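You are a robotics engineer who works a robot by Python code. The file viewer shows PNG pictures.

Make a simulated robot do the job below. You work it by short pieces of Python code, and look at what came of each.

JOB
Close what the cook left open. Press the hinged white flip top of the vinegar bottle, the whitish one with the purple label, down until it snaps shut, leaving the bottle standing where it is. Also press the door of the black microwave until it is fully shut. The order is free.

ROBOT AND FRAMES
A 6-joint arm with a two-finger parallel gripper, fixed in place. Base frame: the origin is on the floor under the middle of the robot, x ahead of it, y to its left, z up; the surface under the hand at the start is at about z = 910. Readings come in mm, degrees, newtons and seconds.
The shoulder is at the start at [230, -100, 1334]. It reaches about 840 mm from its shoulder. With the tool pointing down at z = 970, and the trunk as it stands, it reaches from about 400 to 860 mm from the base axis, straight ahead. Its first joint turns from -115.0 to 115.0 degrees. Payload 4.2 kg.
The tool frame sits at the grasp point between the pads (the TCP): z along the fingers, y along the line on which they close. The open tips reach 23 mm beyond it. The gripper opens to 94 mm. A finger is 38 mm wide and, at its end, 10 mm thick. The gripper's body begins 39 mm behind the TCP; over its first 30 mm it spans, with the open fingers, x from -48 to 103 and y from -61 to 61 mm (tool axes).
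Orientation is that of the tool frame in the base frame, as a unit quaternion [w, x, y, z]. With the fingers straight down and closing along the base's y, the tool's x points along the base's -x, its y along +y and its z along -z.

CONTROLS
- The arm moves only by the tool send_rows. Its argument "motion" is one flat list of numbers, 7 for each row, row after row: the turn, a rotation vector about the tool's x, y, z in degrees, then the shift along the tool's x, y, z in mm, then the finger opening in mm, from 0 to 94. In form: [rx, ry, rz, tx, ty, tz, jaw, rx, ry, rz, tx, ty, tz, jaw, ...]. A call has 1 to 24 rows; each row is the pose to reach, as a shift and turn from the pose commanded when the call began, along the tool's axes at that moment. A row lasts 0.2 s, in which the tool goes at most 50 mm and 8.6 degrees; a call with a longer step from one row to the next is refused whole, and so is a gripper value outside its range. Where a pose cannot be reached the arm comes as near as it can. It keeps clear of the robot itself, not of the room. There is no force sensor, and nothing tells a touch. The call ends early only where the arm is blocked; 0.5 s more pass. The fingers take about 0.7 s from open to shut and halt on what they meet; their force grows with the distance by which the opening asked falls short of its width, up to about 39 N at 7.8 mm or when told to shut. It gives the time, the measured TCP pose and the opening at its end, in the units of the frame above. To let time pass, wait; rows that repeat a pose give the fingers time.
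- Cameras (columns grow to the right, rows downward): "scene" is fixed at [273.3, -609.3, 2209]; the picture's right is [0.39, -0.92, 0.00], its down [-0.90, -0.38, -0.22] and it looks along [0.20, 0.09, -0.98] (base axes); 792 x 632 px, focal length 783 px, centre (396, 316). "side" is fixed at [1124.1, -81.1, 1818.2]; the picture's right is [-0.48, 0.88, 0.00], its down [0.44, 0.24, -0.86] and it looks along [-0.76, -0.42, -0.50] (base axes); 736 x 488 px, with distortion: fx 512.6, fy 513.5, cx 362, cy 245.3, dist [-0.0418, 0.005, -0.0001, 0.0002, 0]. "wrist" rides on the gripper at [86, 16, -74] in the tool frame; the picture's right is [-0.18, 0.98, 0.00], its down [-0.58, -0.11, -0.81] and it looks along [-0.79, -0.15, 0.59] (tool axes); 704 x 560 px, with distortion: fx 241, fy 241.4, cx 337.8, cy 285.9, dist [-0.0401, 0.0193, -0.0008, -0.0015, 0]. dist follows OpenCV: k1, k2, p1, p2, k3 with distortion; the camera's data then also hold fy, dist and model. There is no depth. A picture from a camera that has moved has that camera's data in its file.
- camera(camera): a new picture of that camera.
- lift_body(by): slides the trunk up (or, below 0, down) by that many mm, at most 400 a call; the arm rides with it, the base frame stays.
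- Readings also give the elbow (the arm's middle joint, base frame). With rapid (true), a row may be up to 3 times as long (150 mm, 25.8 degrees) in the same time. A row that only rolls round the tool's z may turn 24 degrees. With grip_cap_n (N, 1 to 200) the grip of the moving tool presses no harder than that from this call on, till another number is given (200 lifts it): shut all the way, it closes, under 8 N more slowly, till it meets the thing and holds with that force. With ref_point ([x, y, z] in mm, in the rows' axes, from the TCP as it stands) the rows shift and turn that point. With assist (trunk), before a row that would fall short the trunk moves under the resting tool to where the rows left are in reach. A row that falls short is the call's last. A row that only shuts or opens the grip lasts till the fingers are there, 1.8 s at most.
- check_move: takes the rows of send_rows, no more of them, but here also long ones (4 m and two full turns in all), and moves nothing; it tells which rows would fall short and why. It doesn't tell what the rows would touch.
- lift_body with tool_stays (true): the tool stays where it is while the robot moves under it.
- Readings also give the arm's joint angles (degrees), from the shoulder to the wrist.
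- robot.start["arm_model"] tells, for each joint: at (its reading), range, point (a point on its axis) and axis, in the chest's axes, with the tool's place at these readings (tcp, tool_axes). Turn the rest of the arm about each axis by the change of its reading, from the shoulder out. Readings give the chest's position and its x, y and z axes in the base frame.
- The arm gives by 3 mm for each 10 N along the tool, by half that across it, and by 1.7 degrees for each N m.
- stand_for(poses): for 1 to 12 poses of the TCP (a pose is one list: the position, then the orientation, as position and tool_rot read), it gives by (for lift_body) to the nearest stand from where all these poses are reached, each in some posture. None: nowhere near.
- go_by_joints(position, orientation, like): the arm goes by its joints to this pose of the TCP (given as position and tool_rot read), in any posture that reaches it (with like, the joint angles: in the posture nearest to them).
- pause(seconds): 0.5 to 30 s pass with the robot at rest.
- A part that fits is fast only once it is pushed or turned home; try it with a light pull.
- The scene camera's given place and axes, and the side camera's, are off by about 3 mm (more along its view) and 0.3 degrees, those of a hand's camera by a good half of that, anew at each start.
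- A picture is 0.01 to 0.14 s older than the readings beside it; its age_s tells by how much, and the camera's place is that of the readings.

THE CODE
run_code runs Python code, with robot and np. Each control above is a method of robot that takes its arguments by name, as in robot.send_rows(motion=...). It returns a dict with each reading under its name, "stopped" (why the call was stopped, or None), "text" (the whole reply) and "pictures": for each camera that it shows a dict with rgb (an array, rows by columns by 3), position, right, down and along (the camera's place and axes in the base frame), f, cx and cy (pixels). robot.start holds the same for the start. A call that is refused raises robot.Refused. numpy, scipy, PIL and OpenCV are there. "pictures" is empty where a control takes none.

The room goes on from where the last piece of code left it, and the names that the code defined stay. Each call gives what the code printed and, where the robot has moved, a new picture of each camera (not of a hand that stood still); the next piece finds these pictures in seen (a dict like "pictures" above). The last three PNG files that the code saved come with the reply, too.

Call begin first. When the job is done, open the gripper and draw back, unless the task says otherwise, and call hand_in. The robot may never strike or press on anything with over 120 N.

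Request:
begin()

```text
The code runs in /workdir/runs/start0.
t: 0.0
position: [550.0, -246.1, 1618.7]
tool_rot: [0.0, 0.001, 1.0, 0.0]
finger_gap: 93.9
joint angles: [24.8, 4.2, 0.0, 70.8, 0.1, 105.0, -24.8]
elbow: [286.8, -125.9, 1679.3]
trunk travel left (down, up): [-929.0, 61.0]
chest position: [230.8, -0.5, 1334.5]
chest axes: [[1.0, 0.0002, 0.0], [-0.0002, 1.0, 0.0001], [0.0, -0.0001, 1.0]]
at 0 s; pictures: scene, wrist, side
```

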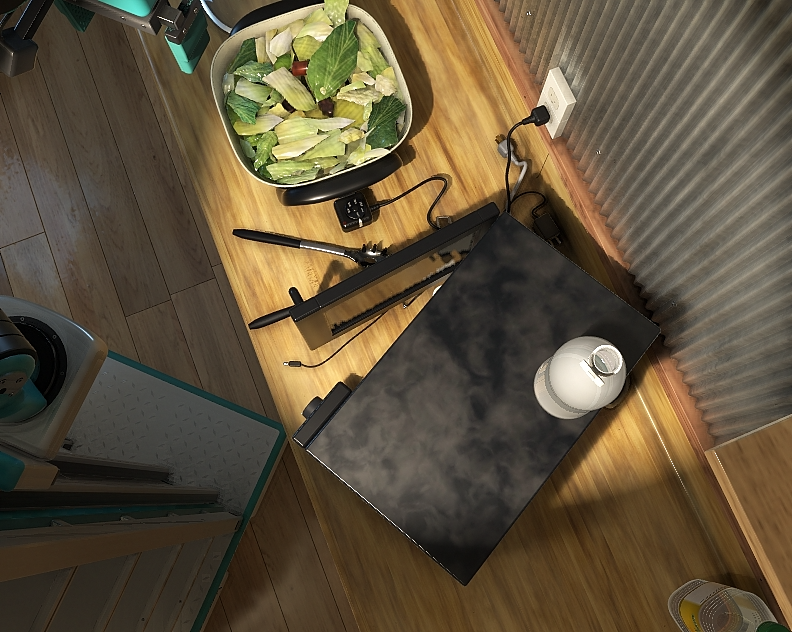

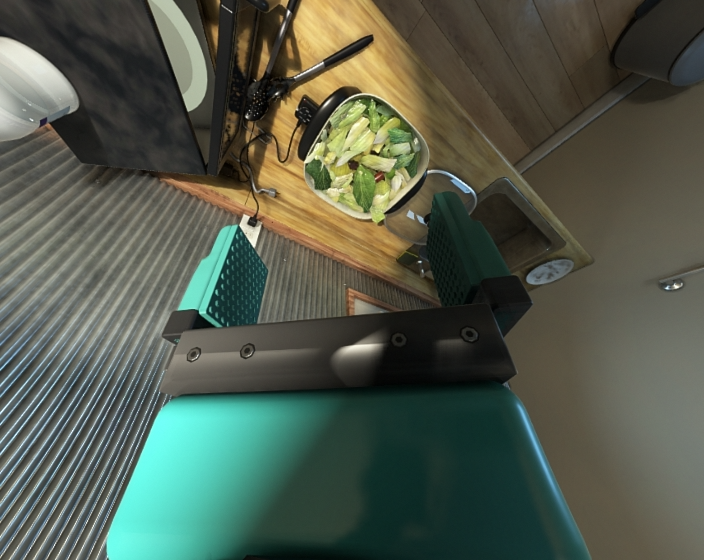

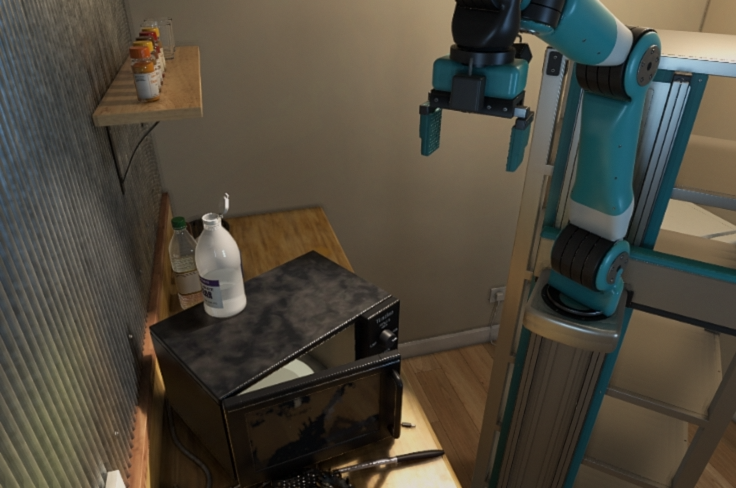

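```python
import numpy as np, cv2
from PIL import Image
print(robot.start.keys())
print(robot.start['arm_model'])
P0=robot.start['pictures']
for k,v in P0.items():
    print(k,{a:(b if a!='rgb' else b.shape) for a,b in v.items()})
def crop(pic,box,s,name):
    im=Image.fromarray(pic['rgb']).crop(box)
    im=im.resize((im.width*s,im.height*s),Image.LANCZOS); im.save(name)
crop(P0['scene'],(520,310,660,440),7,'a.png')
crop(P0['side'],(160,180,280,330),7,'b.png')
crop(P0['scene'],(220,170,560,470),3,'c.png')
```

```text
dict_keys(['stopped', 'text', 't', 'position', 'tool_rot', 'finger_gap', 'joint angles', 'elbow', 'trunk travel left (down, up)', 'chest position', 'chest axes', 'pictures', 'arm_model'])
{'at': [24.77, 4.22, 0.0, 70.77, 0.06, 105.01, -24.84], 'range': [[-112.0, 112.0], [-18.0, 155.0], [0.0, 0.0], [2.0, 147.0], [-84.0, 84.0], [-115.0, 115.0], [-172.0, 172.0]], 'point': [[-0.1, -99.9, -99.9], [-0.1, -99.9, 0.1], [7.0, -103.1, 104.7], [56.4, -125.9, 346.2], [253.1, -216.7, 442.2], [319.8, -247.6, 461.9], [319.8, -247.6, 391.9]], 'axis': [[0.0, -0.0001, -1.0], [0.419, 0.908, -0.0001], [0.0, 0.0, 0.0], [0.419, 0.908, -0.0001], [0.2351, -0.1086, -0.9659], [0.4199, 0.9076, 0.0002], [0.0001, 0.0002, -1.0]], 'slides': [False, False, False, False, False, False, False], 'tcp': [319.8, -247.5, 284.9], 'tool_axes': [[-1.0, -0.0003, -0.0001], [-0.0003, 1.0, 0.0002], [0.0001, 0.0002, -1.0]]}
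scene {'position': array([ 273.3, -609.3, 2209. ]), 'right': array([ 0.3869, -0.9221,  0.    ]), 'down': array([-0.8993, -0.3773, -0.2212]), 'along': array([ 0.204 ,  0.0856, -0.9752]), 'f': 783.0, 'cx': 396.0, 'cy': 316.0, 'age_s': 0.129, 'rgb': (632, 792, 3)}
wrist {'position': array([ 462.5, -233.3, 1694.5]), 'right': array([0.183 , 0.9831, 0.001 ]), 'down': array([ 0.5809, -0.109 ,  0.8067]), 'along': array([ 0.7931, -0.147 , -0.591 ]), 'f': 241.0, 'cx': 337.8, 'cy': 285.9, 'fy': 241.4, 'dist': array([-0.0401,  0.0193, -0.0008, -0.0015,  0.    ]), 'model': 'radial', 'age_s': 0.133, 'rgb': (560, 704, 3)}
side {'position': array([1124.1,  -81.1, 1818.2]), 'right': array([-0.4829,  0.8757,  0.    ]), 'down': array([ 0.4398,  0.2426, -0.8647]), 'along': array([-0.7572, -0.4176, -0.5023]), 'f': 512.6, 'cx': 362.0, 'cy': 245.3, 'fy': 513.5, 'dist': array([-0.0418,  0.005 , -0.0001,  0.0002,  0.    ]), 'model': 'radial', 'age_s': 0.124, 'rgb': (488, 736, 3)}
at 0 s; pictures: a.png, b.png, c.png
```

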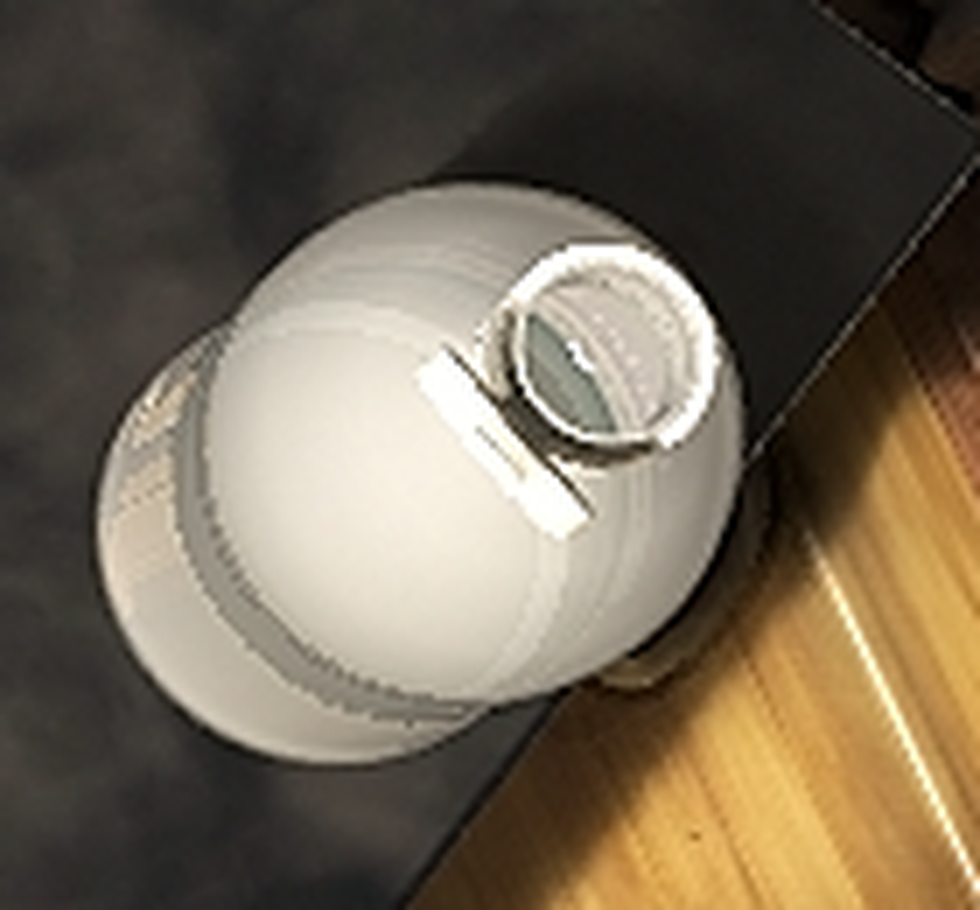

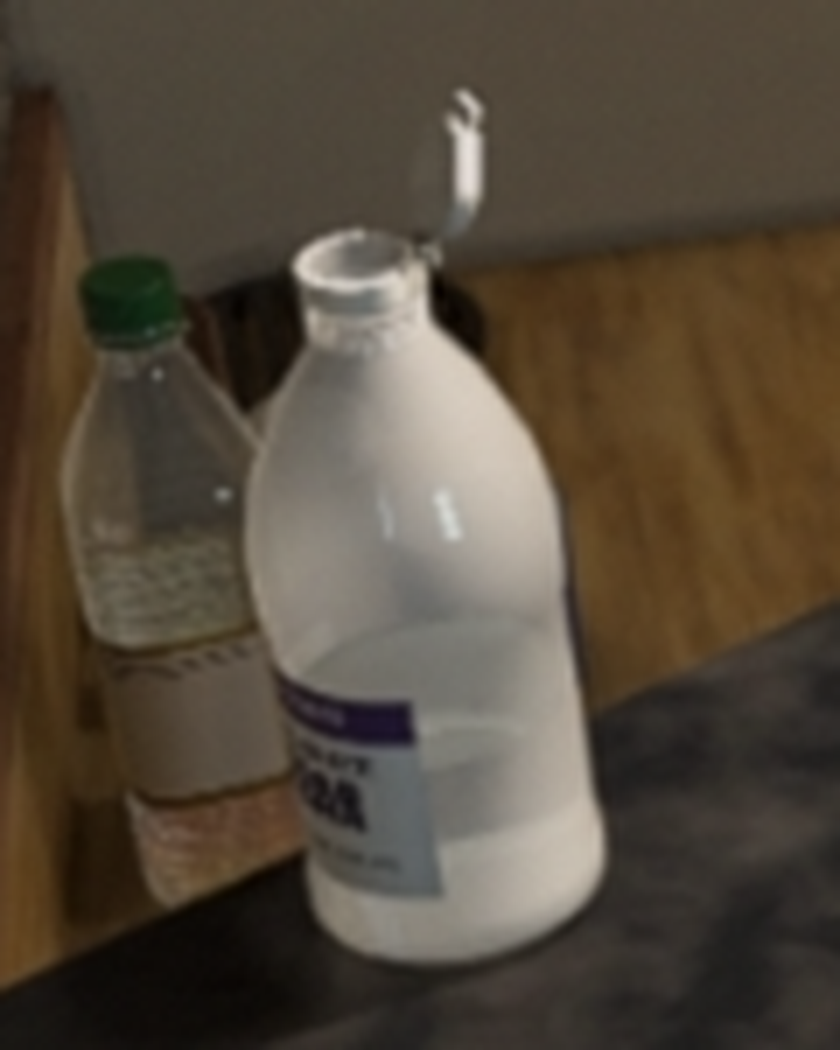

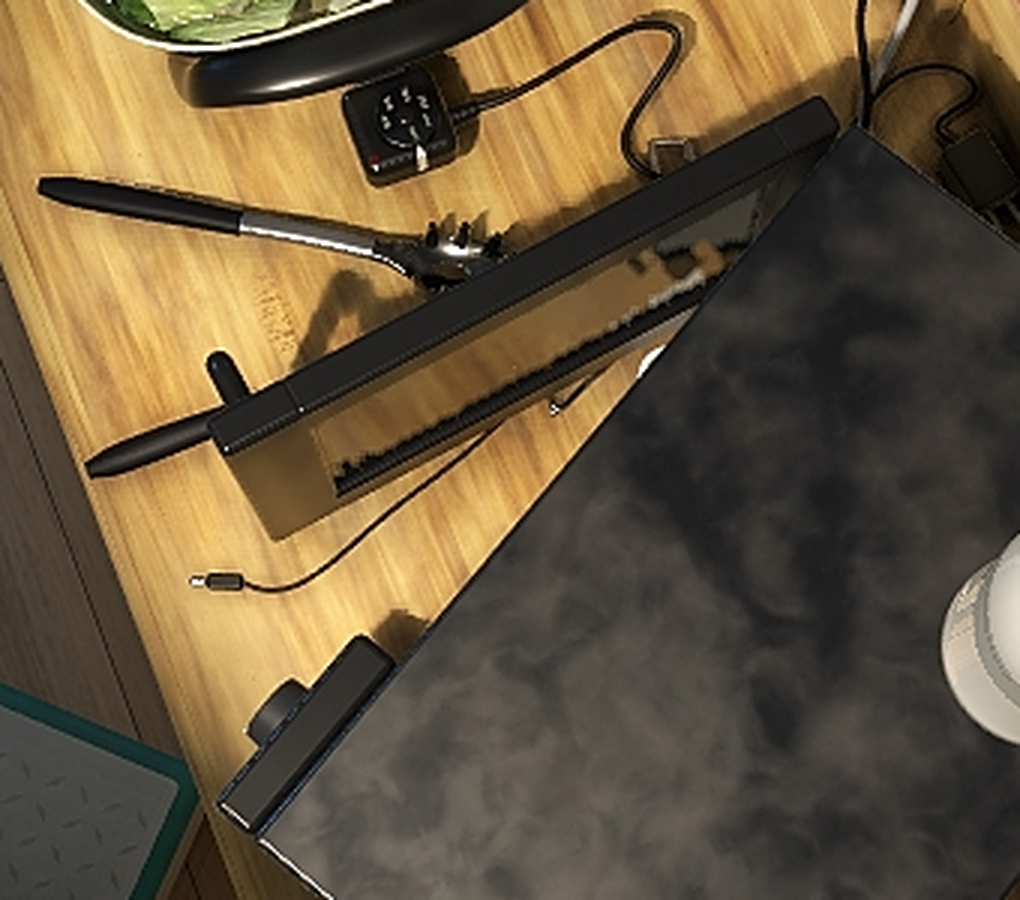

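```python
from scipy.spatial.transform import Rotation as Rot
def Kd(p):
    K=np.array([[p['f'],0,p['cx']],[0,p.get('fy',p['f']),p['cy']],[0,0,1.]])
    return K,np.array(p.get('dist',np.zeros(5)),float)
def ray(p,uv):
    K,d=Kd(p)
    x=cv2.undistortPointsIter(np.array([[uv]],float),K,d,None,None,(3,100,1e-9))[0,0]
    v=p['right']*x[0]+p['down']*x[1]+p['along']
    return np.array(p['position'],float),v/np.linalg.norm(v)
def proj(p,X):
    K,d=Kd(p)
    X=np.atleast_2d(np.array(X,float))-p['position']
    C=X@np.array([p['right'],p['down'],p['along']]).T
    return cv2.projectPoints(C,np.zeros(3),np.zeros(3),K,d)[0][:,0,:]
def tri(*obs):
    A=np.zeros((3,3));b=np.zeros(3);rs=[]
    for p,uv in obs:
        o,v=ray(p,uv);M=np.eye(3)-np.outer(v,v);A+=M;b+=M@o;rs.append((o,M))
    X=np.linalg.solve(A,b)
    return X.round(1),[round(float(np.linalg.norm(M@(X-o))),1) for o,M in rs]
def onz(p,uv,z):
    o,v=ray(p,uv);return (o+v*(z-o[2])/v[2]).round(1)
S,D,W=P0['scene'],P0['side'],P0['wrist']
print('mouth',tri((S,(520+610/7,310+350/7)),(D,(160+355/7,180+258/7))))
print('lid tip',tri((S,(520+500/7,310+450/7)),(D,(160+465/7,180+95/7))))
print('mw back corner near wall',tri((S,(661,329)),(D,(150,327))))
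print('mw back corner far',tri((S,(466,586)),(D,(313,251))))
print('mw front hinge corner',tri((S,(505,212)),(D,(221,399))))
print('mw front far corner',tri((S,(305,448)),(D,(392,295))))
print('door end top',tri((S,(292,314)),(D,(399,353))))
crop(D,(130,230,460,488),4,'a.png')
crop(W,(0,0,400,260),3,'b.png')
```

```text
mouth (array([ 492.2, -765.5, 1368.6]), [0.7, 0.7])
lid tip (array([ 460.8, -747.4, 1409.4]), [1.4, 1.4])
mw back corner near wall (array([ 618.4, -859.7, 1149.2]), [2.0, 2.0])
mw back corner far (array([ 200.1, -735.9, 1147.8]), [1.9, 1.9])
mw front hinge corner (array([ 694.5, -598.9, 1148.6]), [2.7, 2.7])
mw front far corner (array([ 280.1, -472.7, 1151.5]), [1.9, 1.9])
door end top (array([ 440.7, -379.8, 1148.8]), [2.3, 2.3])
at 0 s; pictures: a.png, b.png
```

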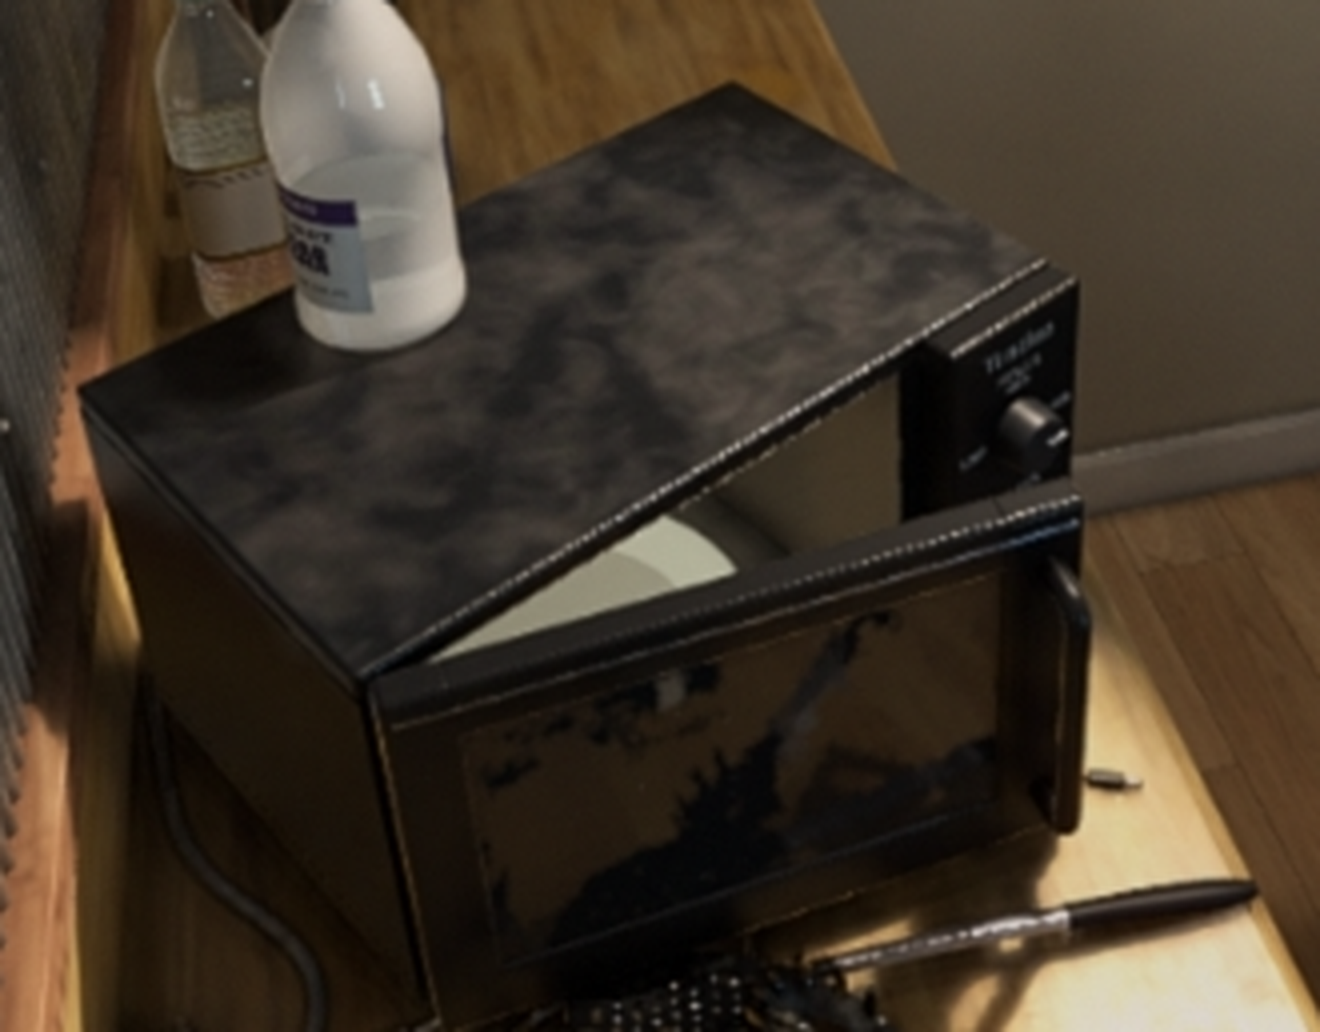

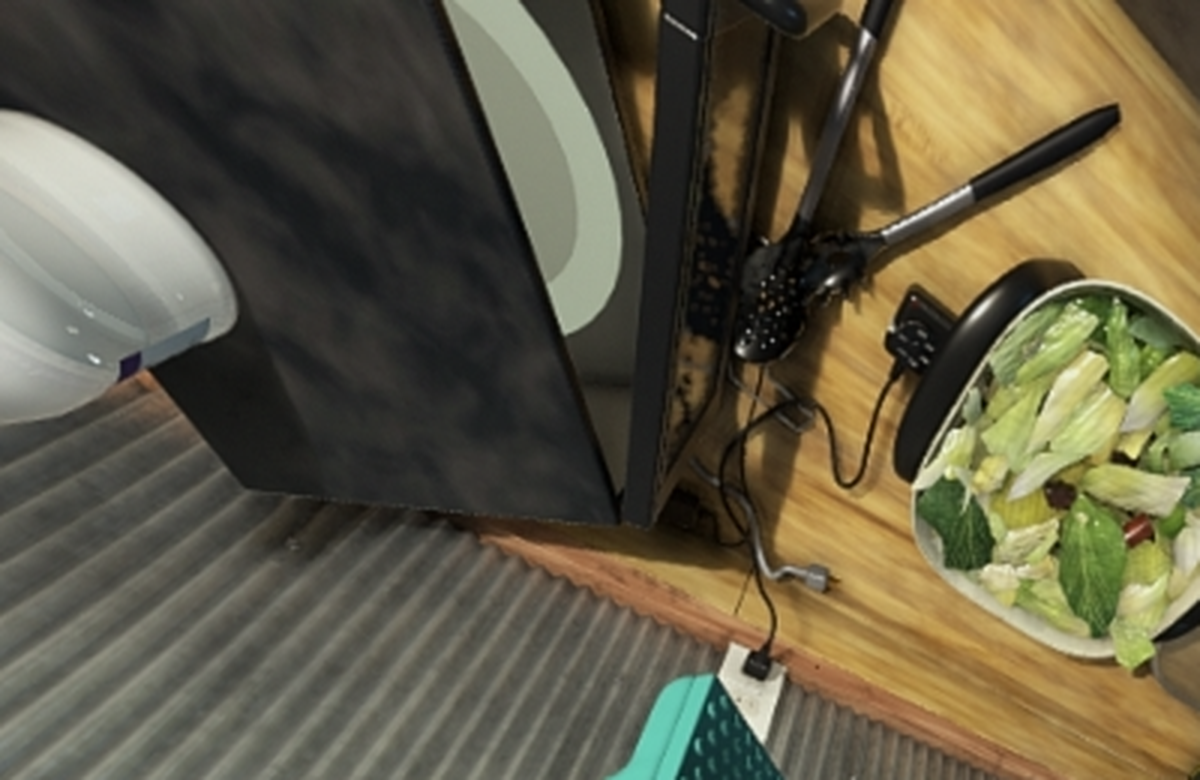

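```python
print('shelf corner',tri((S,(705,452)),(D,(202,108))))
for uv in [(791,417),(705,452),(791,630)]:
    print(uv,onz(S,uv,1530))
# wall base
for uv in [(470,0),(560,160),(705,420),(480,0),(715,440)]:
    print('wall',uv,onz(S,uv,910),onz(S,uv,950))
for uv in [(290,440),(200,200),(345,630)]:
    print('edge',uv,onz(S,uv,910))
print('outlet',tri((S,(557,68)),(D,(116,470))))
crop(D,(60,0,300,240),4,'a.png')
crop(S,(600,380,792,632),4,'b.png')
```

```text
shelf corner (array([ 404.3, -833.7, 1550.1]), [1.1, 1.1])
(791, 417) [ 464.9 -899.  1530. ]
(705, 452) [ 407.6 -839.6 1530. ]
(791, 630) [ 297.9 -948.1 1530. ]
wall (470, 0) [1158.2 -388.3  910. ] [1130.9 -395.1  950. ]
wall (560, 160) [ 920.9 -654.4  910. ] [ 901.  -653.1  950. ]
wall (705, 420) [  580.1 -1034.    910. ] [  570.6 -1020.9   950. ]
wall (480, 0) [1165.4 -405.6  910. ] [1138.  -411.8  950. ]
wall (715, 440) [  555.2 -1059.1   910. ] [  546.5 -1045.3   950. ]
edge (290, 440) [ 285.1 -415.5  910. ]
edge (200, 200) [604.6 -96.1 910. ]
edge (345, 630) [  51.3 -616.2  910. ]
outlet (array([ 900.9, -590.8, 1207. ]), [1.9, 1.9])
at 0 s; pictures: a.png, b.png
```

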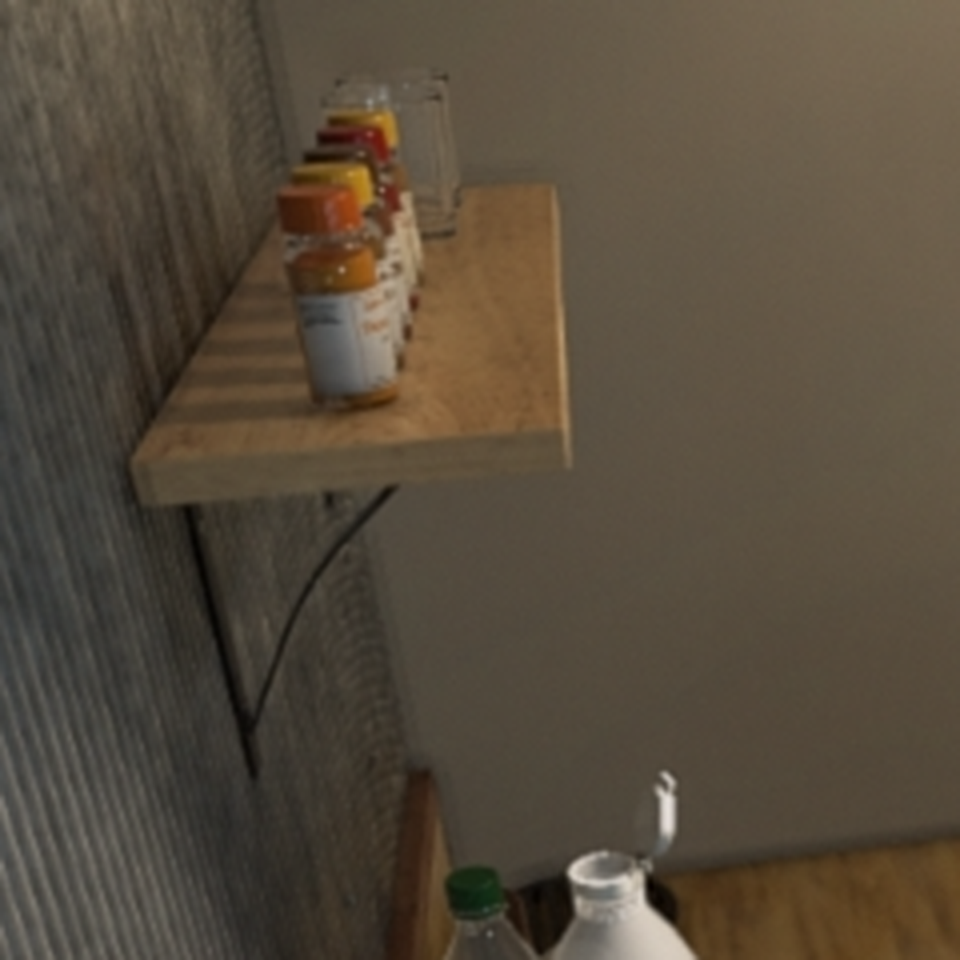

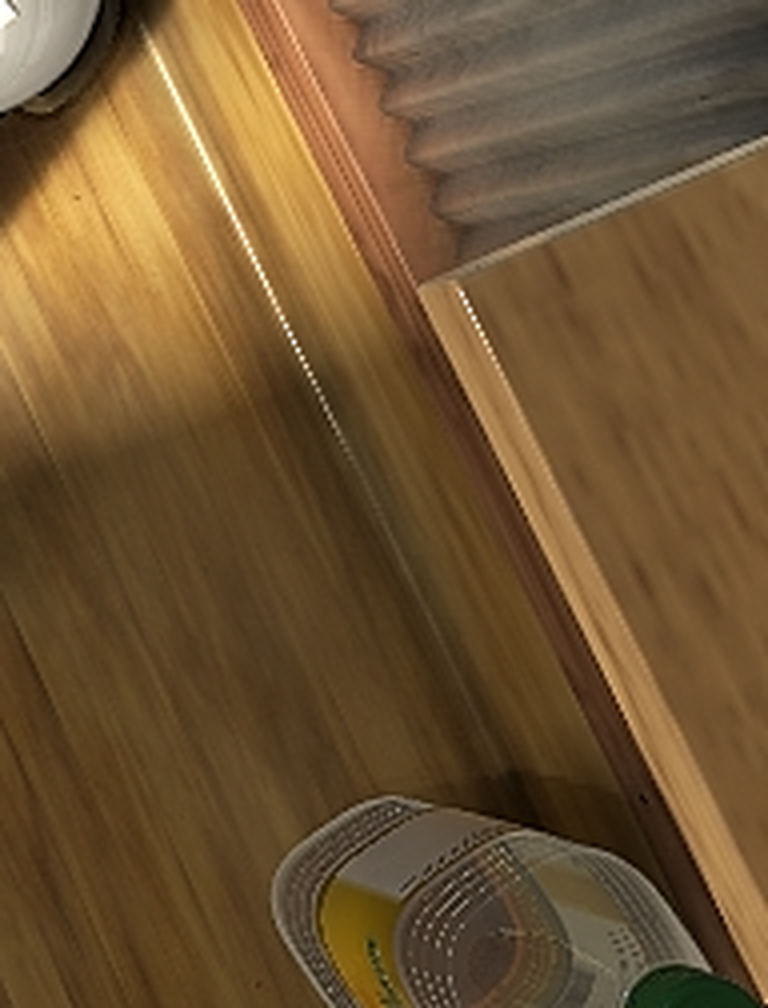

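```python
def q2R(q): return Rot.from_quat([q[1],q[2],q[3],q[0]]).as_matrix()
def R2q(R):
    q=Rot.from_matrix(R).as_quat(); return [float(q[3]),float(q[0]),float(q[1]),float(q[2])]
cmd={'p':np.array(robot.start['position'],float),'R':q2R(robot.start['tool_rot']),'jaw':94.}
def tiltR(head,tilt,roll=0):
    h=np.radians(head);t=np.radians(tilt)
    z=np.array([np.cos(h)*np.sin(t),np.sin(h)*np.sin(t),-np.cos(t)])
    x=np.array([-np.sin(h),np.cos(h),0]);y=np.cross(z,x)
    return np.column_stack([x,y,z])@Rot.from_euler('z',roll,degrees=True).as_matrix()
def rel(p,R,jaw):
    return list(Rot.from_matrix(cmd['R'].T@R).as_rotvec(degrees=True))+list(cmd['R'].T@(np.array(p)-cmd['p']))+[float(jaw)]
def interp(p0,R0,p1,R1,step,astep):
    rv=Rot.from_matrix(R0.T@R1).as_rotvec()
    n=max(1,int(np.ceil(max(np.linalg.norm(p1-p0)/step,np.degrees(np.linalg.norm(rv))/astep))))
    return [(p0+(p1-p0)*i/n,R0@Rot.from_rotvec(rv*i/n).as_matrix()) for i in range(1,n+1)]
last={}
def send(poses,jaw=None,**kw):
    global last
    if jaw is None: jaw=cmd['jaw']
    for i in range(0,len(poses),24):
        ch=poses[i:i+24]
        m=[float(x) for p,R in ch for x in rel(p,R,jaw)]
        r=robot.send_rows(motion=m,**kw); last=r
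        cmd['p'],cmd['R'],cmd['jaw']=np.array(ch[-1][0],float),ch[-1][1],jaw
        if r['stopped']:
            print('STOPPED',r['text']); cmd['p']=np.array(r['position'],float);cmd['R']=q2R(r['tool_rot']); return r
    e=np.array(r['position'])-cmd['p']; ea=Rot.from_matrix(q2R(r['tool_rot'])@cmd['R'].T).as_rotvec(degrees=True)
    print('t',r['t'],'pos',r['position'],'err',e.round(1),'aerr',ea.round(2),'gap',r['finger_gap'],'J',r['joint angles'],'elbow',r['elbow'],'chest z',r['chest position'][2])
    return r
def go(p,R=None,jaw=None,step=30,astep=6,**kw):
    if R is None: R=cmd['R']
    return send(interp(cmd['p'],cmd['R'],np.array(p,float),R,step,astep),jaw,**kw)
def chk(poses,jaw=0):
    m=[float(x) for p,R in poses for x in rel(p,R,jaw)]
    print(robot.check_move(motion=m)['text'])
mouth=np.array([492.2,-765.5,1368.6])
for head,tilt in [(-30,40),(-30,50),(-40,45),(-50,45),(-68,40)]:
    R=tiltR(head,tilt)
    p=mouth-23*R[:,2]
    print(head,tilt,robot.stand_for(poses=[list(map(float,p))+R2q(R)])['text'])
    chk([(p+np.array([-60,60,60]),R),(p,R)])
```

```text
-30 40 by: None
would fall short: row 1, 2 (row 1: joint 4 at its end (1 is at the shoulder); short by 342.0 mm and 85.0 degrees; the last pose is in reach with the trunk moved by 50.0 mm; with assist the robot looks for a place from which the rows are in reach)
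-30 50 by: 0.0
would fall short: row 1, 2 (row 1: joint 4 at its end (1 is at the shoulder); short by 365.0 mm and 92.0 degrees; another posture of the arm reaches the last pose; with assist the robot looks for a place from which the rows are in reach)
-40 45 by: 0.0
would fall short: row 1, 2 (row 1: joint 4 at its end (1 is at the shoulder); short by 363.0 mm and 98.0 degrees; another posture of the arm reaches the last pose; with assist the robot looks for a place from which the rows are in reach)
-50 45 by: 0.0
would fall short: row 1, 2 (row 1: joint 4 at its end (1 is at the shoulder); short by 375.0 mm and 108.0 degrees; another posture of the arm reaches the last pose; with assist the robot looks for a place from which the rows are in reach)
-68 40 by: 0.0
would fall short: row 1, 2 (row 1: joint 4 at its end (1 is at the shoulder); short by 377.0 mm and 122.0 degrees; another posture of the arm reaches the last pose; with assist the robot looks for a place from which the rows are in reach)
at 0 s; pictures: scene, wrist, side
```

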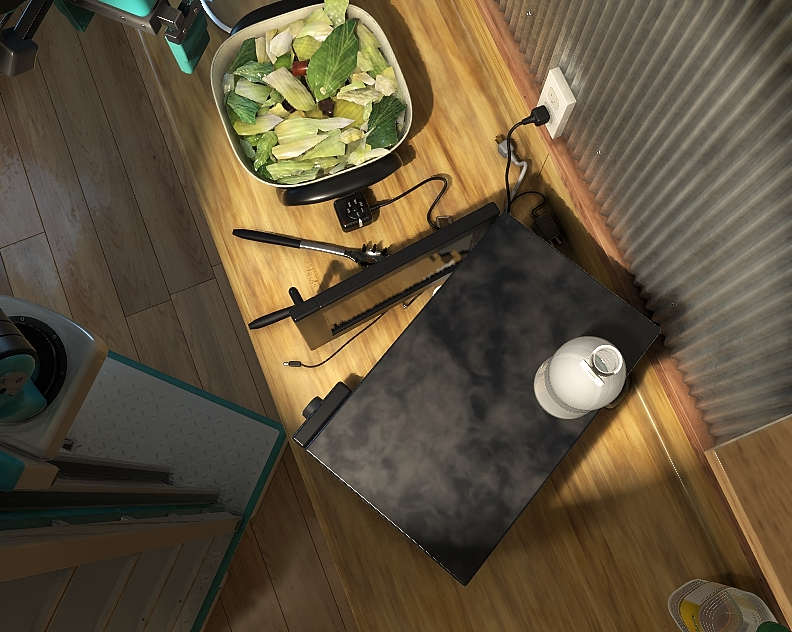

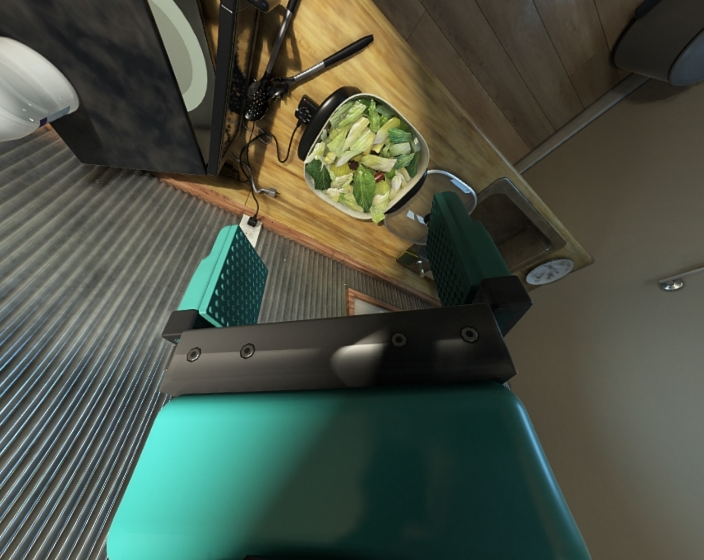

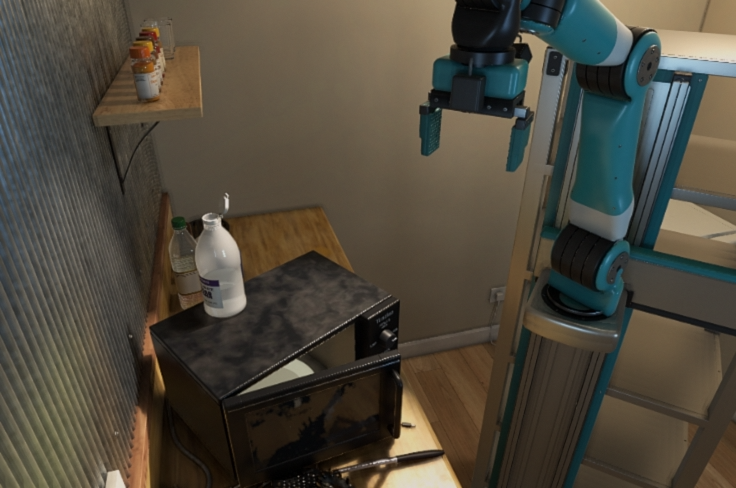

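```python
from scipy.optimize import least_squares
AM=robot.start['arm_model']
q0=np.array(AM['at']);lim=np.array(AM['range'])
chest=np.array(robot.start['chest position'],float)
def fk(q,cz=None,pts=False):
    c=chest.copy()
    if cz is not None: c[2]=cz
    R=np.eye(3);t=np.zeros(3);out=[]
    for i in range(7):
        a=np.array(AM['axis'][i]);p=np.array(AM['point'][i])
        out.append(R@p+t+c)
        if np.linalg.norm(a)<.5: continue
        Ri=Rot.from_rotvec(a/np.linalg.norm(a)*np.radians(q[i]-q0[i])).as_matrix()
        t=t+R@(p-Ri@p);R=R@Ri
    P=R@np.array(AM['tcp'])+t+c;RR=R@np.array(AM['tool_axes']).T
    return (P,RR,out) if pts else (P,RR)
idx=[0,1,3,4,5,6]
def ik(p,R,seed,cz=None):
    def f(x):
        q=np.zeros(7);q[idx]=x;P,RR=fk(q,cz)
        return np.r_[P-p,3*Rot.from_matrix(RR@R.T).as_rotvec(degrees=True)]
    s=least_squares(f,np.clip(np.array(seed,float)[idx],lim[idx,0]+.1,lim[idx,1]-.1),bounds=(lim[idx,0],lim[idx,1]))
    q=np.zeros(7);q[idx]=s.x;return q.round(1),round(float(np.linalg.norm(s.fun)),1)
for cz in [1334.5,1385]:
  for head,tilt in [(-30,40),(-30,50),(-30,60),(-40,45),(-40,55),(-50,45),(-68,40)]:
    R=tiltR(head,tilt)
    p=mouth-23*R[:,2]
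    q,e=ik(p,R,[70,50,0,30,0,50,60],cz)
    q2,e2=ik(p+np.array([-60,35,50]),R,q,cz)
    print(cz,head,tilt,q,e,q2,e2,fk(q,cz,True)[2][5].round())
```

```text
1334.5 -30 40 [ 81.3  62.3   0.   24.4 -51.3  51.   91.6] 8.3 [ 87.8  54.5   0.   29.8 -64.   52.8  98. ] 0.4 [ 381. -690. 1518.]
1334.5 -30 50 [ 83.1  57.    0.   39.8 -49.   35.7  83.3] 0.0 [ 89.2  44.8   0.   54.6 -53.2  34.7  80.1] 0.0 [ 360. -689. 1497.]
1334.5 -30 60 [ 84.7  53.6   0.   52.7 -48.7  19.9  76. ] 0.0 [ 91.1  43.    0.   64.1 -54.2  20.8  74. ] 0.0 [ 342. -679. 1468.]
1334.5 -40 45 [ 79.1  50.7   0.   49.8 -33.8  36.5  81.8] 0.0 [ 85.2  39.4   0.   62.  -38.6  36.5  80. ] 0.0 [ 384. -675. 1510.]
1334.5 -40 55 [ 80.6  47.3   0.   61.6 -34.6  19.9  77. ] 0.0 [ 87.1  36.9   0.   71.8 -40.1  21.4  75.4] 0.0 [ 367. -660. 1483.]
1334.5 -50 45 [ 75.7  46.    0.   58.5 -21.1  31.6  82.7] 0.0 [ 81.6  34.9   0.   69.6 -26.   32.2  81.1] 0.0 [ 401. -657. 1510.]
1334.5 -68 40 [68.7 45.6  0.  57.  -0.6 37.5 89.8] 0.0 [74.  33.4  0.  69.7 -4.8 37.  88.3] 0.0 [ 444. -646. 1521.]
1385 -30 40 [ 81.1  63.1   0.   32.1 -46.8  46.6  84.2] 0.0 [ 86.5  47.5   0.   54.3 -46.8  42.6  76.6] 0.0 [ 381. -701. 1521.]
1385 -30 50 [ 82.7  56.9   0.   49.9 -44.   28.8  74.8] 0.0 [ 88.7  45.1   0.   64.  -48.2  28.5  71.4] 0.0 [ 359. -689. 1497.]
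1385 -30 60 [ 84.5  55.9   0.   58.1 -46.8  14.7  70.1] 0.0 [ 90.9  45.    0.   70.5 -51.8  15.6  67. ] 0.0 [ 342. -679. 1468.]
1385 -40 45 [ 78.8  51.8   0.   57.1 -30.6  29.4  76.5] 0.0 [ 84.8  40.4   0.   69.8 -34.8  29.4  73.8] 0.0 [ 384. -674. 1510.]
1385 -40 55 [ 80.5  50.    0.   66.3 -33.2  13.8  72.8] 0.0 [ 86.9  39.2   0.   77.6 -38.2  15.   70.1] 0.0 [ 367. -660. 1483.]
1385 -50 45 [ 75.5  48.1   0.   64.1 -19.5  24.4  79.7] 0.0 [ 81.3  36.7   0.   76.1 -23.9  24.7  77.2] 0.0 [ 401. -657. 1510.]
1385 -68 40 [68.7 47.4  0.  62.8 -0.5 29.8 89.7] 0.0 [73.9 35.1  0.  76.1 -4.3 28.8 87.6] 0.0 [ 444. -646. 1522.]
at 0 s; pictures: none, as the robot has not moved
```

```python
def jpath(q1,n=None):
    qa=np.array(last.get('joint angles',robot.start['joint angles']),float)
    cz=last.get('chest position',robot.start['chest position'])[2]
    if n is None: n=int(np.ceil(np.abs(q1-qa).max()/4))
    return [fk(qa+(q1-qa)*i/n,cz) for i in range(1,n+1)]
R1=tiltR(-35,47)
tipv=mouth+np.array([-90,90,90]); p1=tipv-23*R1[:,2]
q1,e=ik(p1,R1,[85,40,0,60,-40,36,80]);print(q1,e)
path=jpath(q1,24)
for p,R in path[::3]: print(p.round(),(p+23*R[:,2]).round())
print(max(np.degrees(Rot.from_matrix(a[1].T@b[1]).magnitude()) for a,b in zip(path,path[1:])))
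path[-1]=(p1,R1)
chk(path)
```

```text
[ 90.5  29.5   0.   73.  -47.5  35.2  77.4] 0.0
[ 556. -269. 1612.] [ 557. -269. 1589.]
[ 566. -331. 1592.] [ 568. -333. 1569.]
[ 566. -393. 1571.] [ 570. -396. 1548.]
[ 556. -454. 1550.] [ 561. -458. 1528.]
[ 536. -510. 1530.] [ 543. -515. 1509.]
[ 507. -562. 1512.] [ 516. -568. 1492.]
[ 469. -607. 1495.] [ 480. -614. 1477.]
[ 423. -645. 1482.] [ 436. -654. 1465.]
6.19521677338776
every row is in reach
at 0 s; pictures: scene, wrist, side
```

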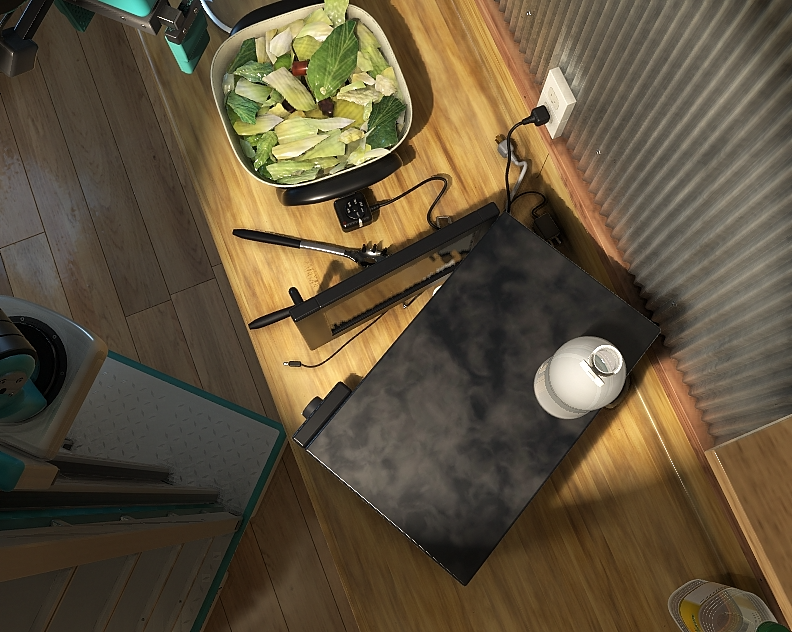

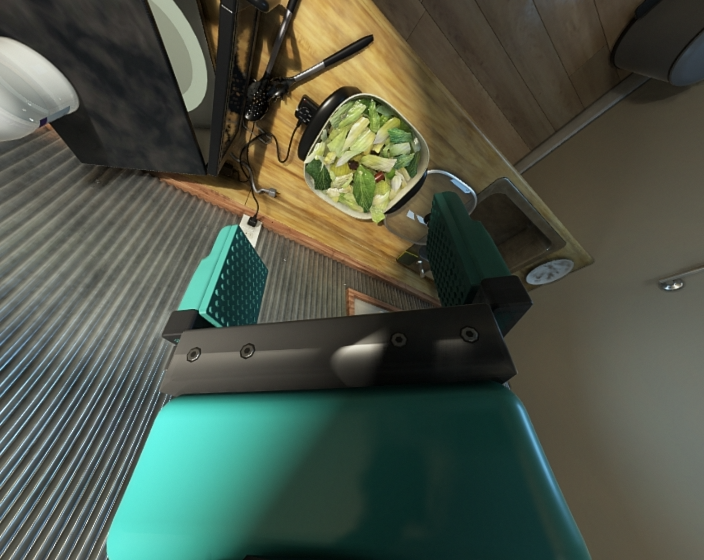

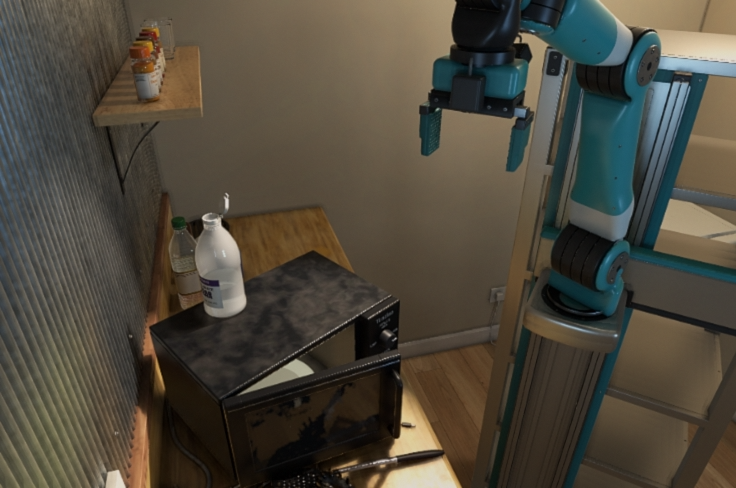

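```python
r=send(path[:17],jaw=0)
```

```text
t 3.9 pos [495.7, -579.7, 1505.2] err [ 0.8 -2.  -0.9] aerr [ 0.33 -0.    0.26] gap 0.0 J [71.5, 23.0, 0.0, 71.2, -34.6, 56.0, 48.3] elbow [285.4, -264.5, 1642.3] chest z 1335.0
at 4 s; pictures: scene, wrist, side
```

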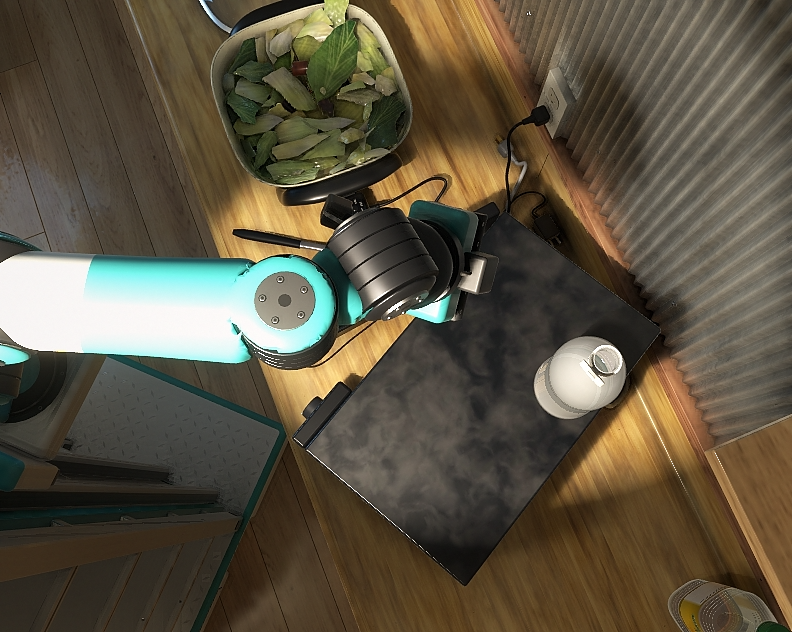

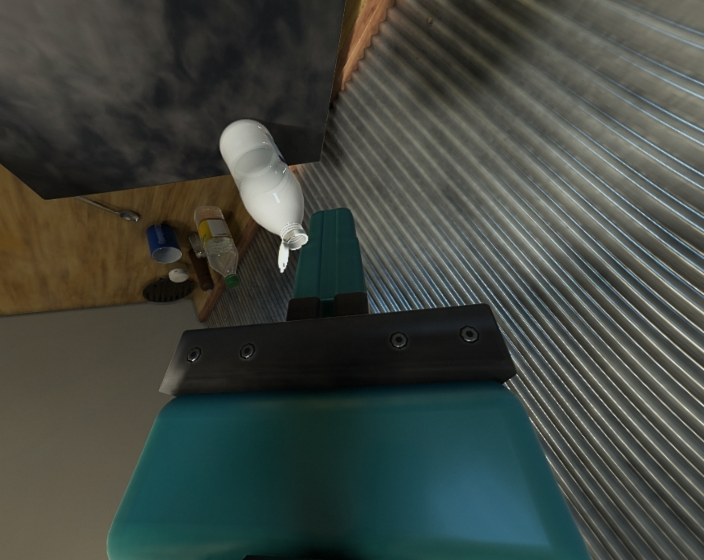

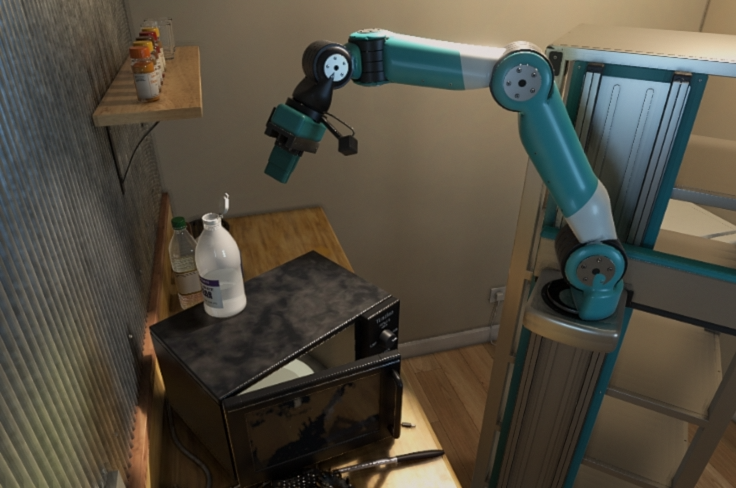

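```python
V1=dict(seen)
r=send(path[17:],jaw=0)
w=robot.camera(camera='wrist')['pictures']['wrist']
uv=proj(w,mouth)[0];print(uv)
b=(int(uv[0])-80,int(uv[1])-70,int(uv[0])+80,int(uv[1])+70);print(b)
crop(w,b,6,'a.png')
```

```text
t 5.8 pos [389.3, -666.3, 1476.9] err [ 0.9 -0.4  2.6] aerr [-0.04 -0.27  0.03] gap 0.0 J [90.4, 29.6, 0.0, 72.5, -47.8, 35.2, 77.9] elbow [227.5, -304.4, 1618.2] chest z 1335.0
[357.89329126 142.97972874]
(277, 72, 437, 212)
at 6 s; pictures: scene, wrist, side, a.png
```

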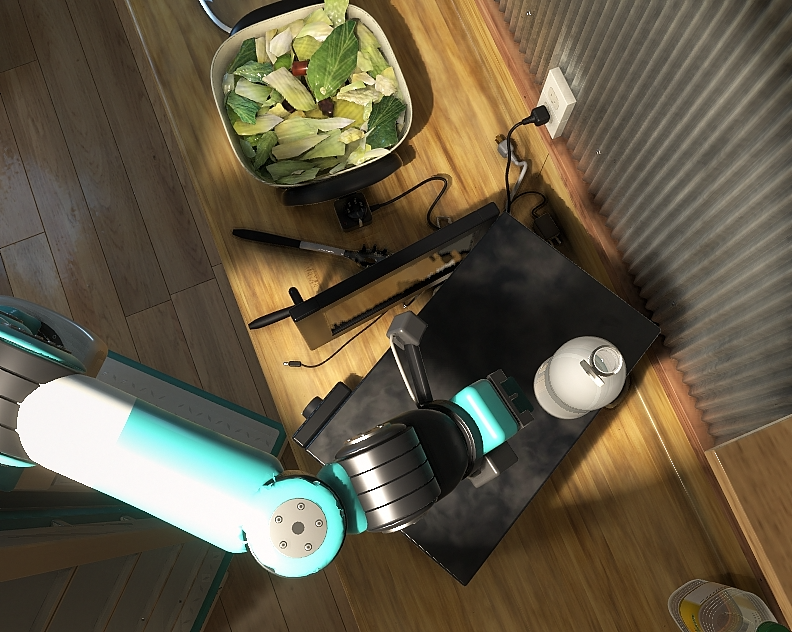

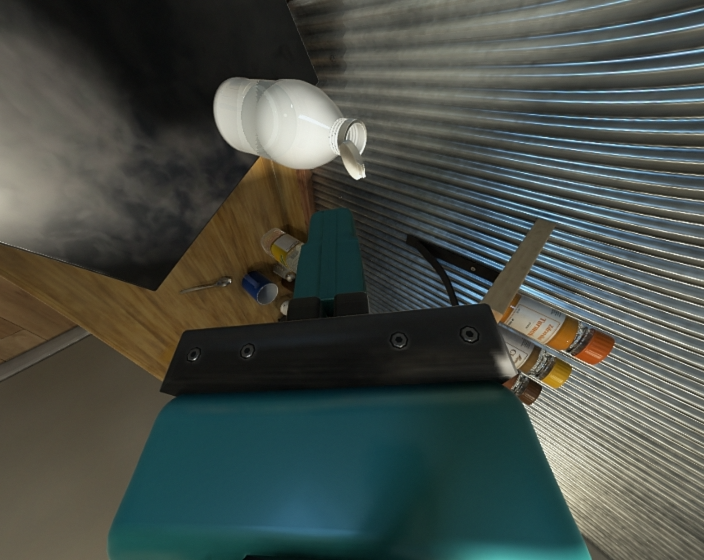

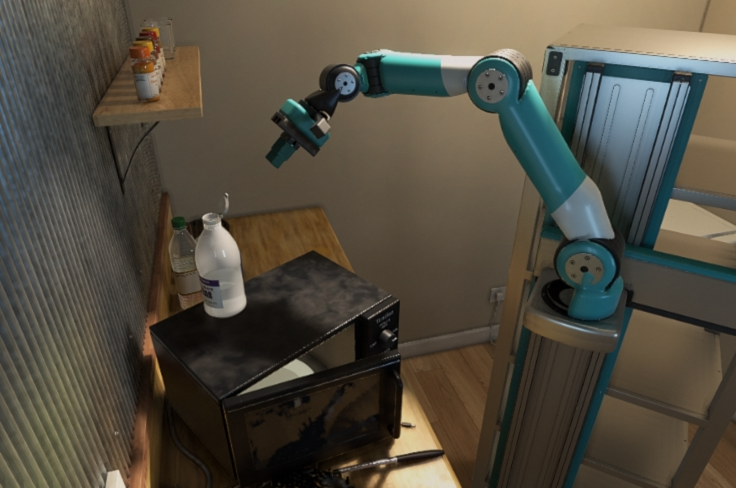

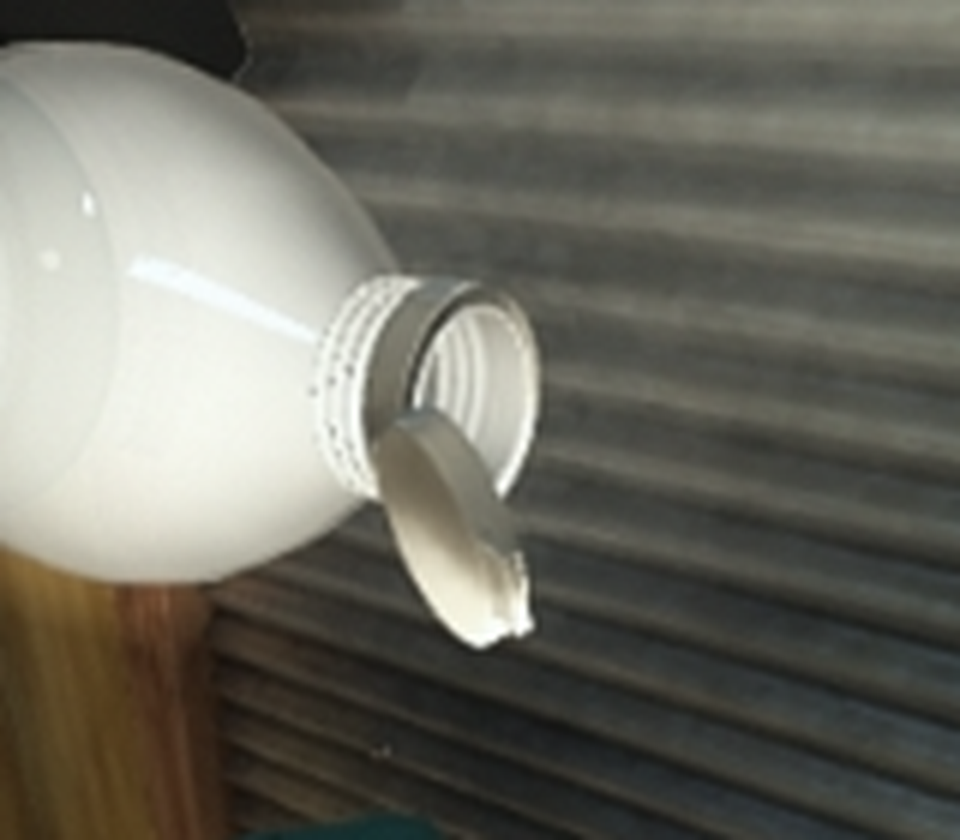

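```python
V2=w
def wshot(name=None,c=mouth,h=60,s=8):
    w=robot.camera(camera='wrist')['pictures']['wrist']
    uv=proj(w,c)[0]
    b=(int(uv[0])-h,int(uv[1])-h,int(uv[0])+h,int(uv[1])+h);print(name,b)
    if name: crop(w,b,s,name)
    return w
def gotip(t,R=None,**kw):
    if R is None: R=cmd['R']
    return go(np.array(t)-23*R[:,2],R,**kw)
gotip(mouth+np.array([10,70,50]))
V3=wshot('a.png',mouth+[-10,6,15])
gotip(mouth+np.array([-40,75,35]))
gotip(mouth+np.array([-65,40,30]))
V4=wshot('b.png',mouth+[-10,6,15])
```

```text
t 7.4 pos [488.7, -686.3, 1435.0] err [ 0.3 -0.4  0.7] aerr [-0.08 -0.06  0.24] gap 0.0 J [78.2, 36.6, 0.0, 67.7, -36.3, 31.9, 78.5] elbow [279.9, -334.3, 1594.0] chest z 1335.0
a.png (275, 202, 395, 322)
t 8.2 pos [438.4, -682.8, 1419.6] err [-0.  -1.9  0.3] aerr [-0.1  -0.25  0.17] gap 0.0 J [84.1, 34.4, 0.0, 75.0, -39.4, 28.8, 73.3] elbow [251.8, -325.6, 1604.2] chest z 1335.0
t 9.0 pos [413.2, -716.8, 1415.8] err [-0.2 -0.9  1.5] aerr [0.06 0.01 0.22] gap 0.0 J [87.5, 41.1, 0.0, 63.6, -44.2, 33.2, 76.2] elbow [238.4, -360.0, 1573.3] chest z 1335.0
b.png (324, 102, 444, 222)
at 9 s; pictures: scene, wrist, side, a.png, b.png
```

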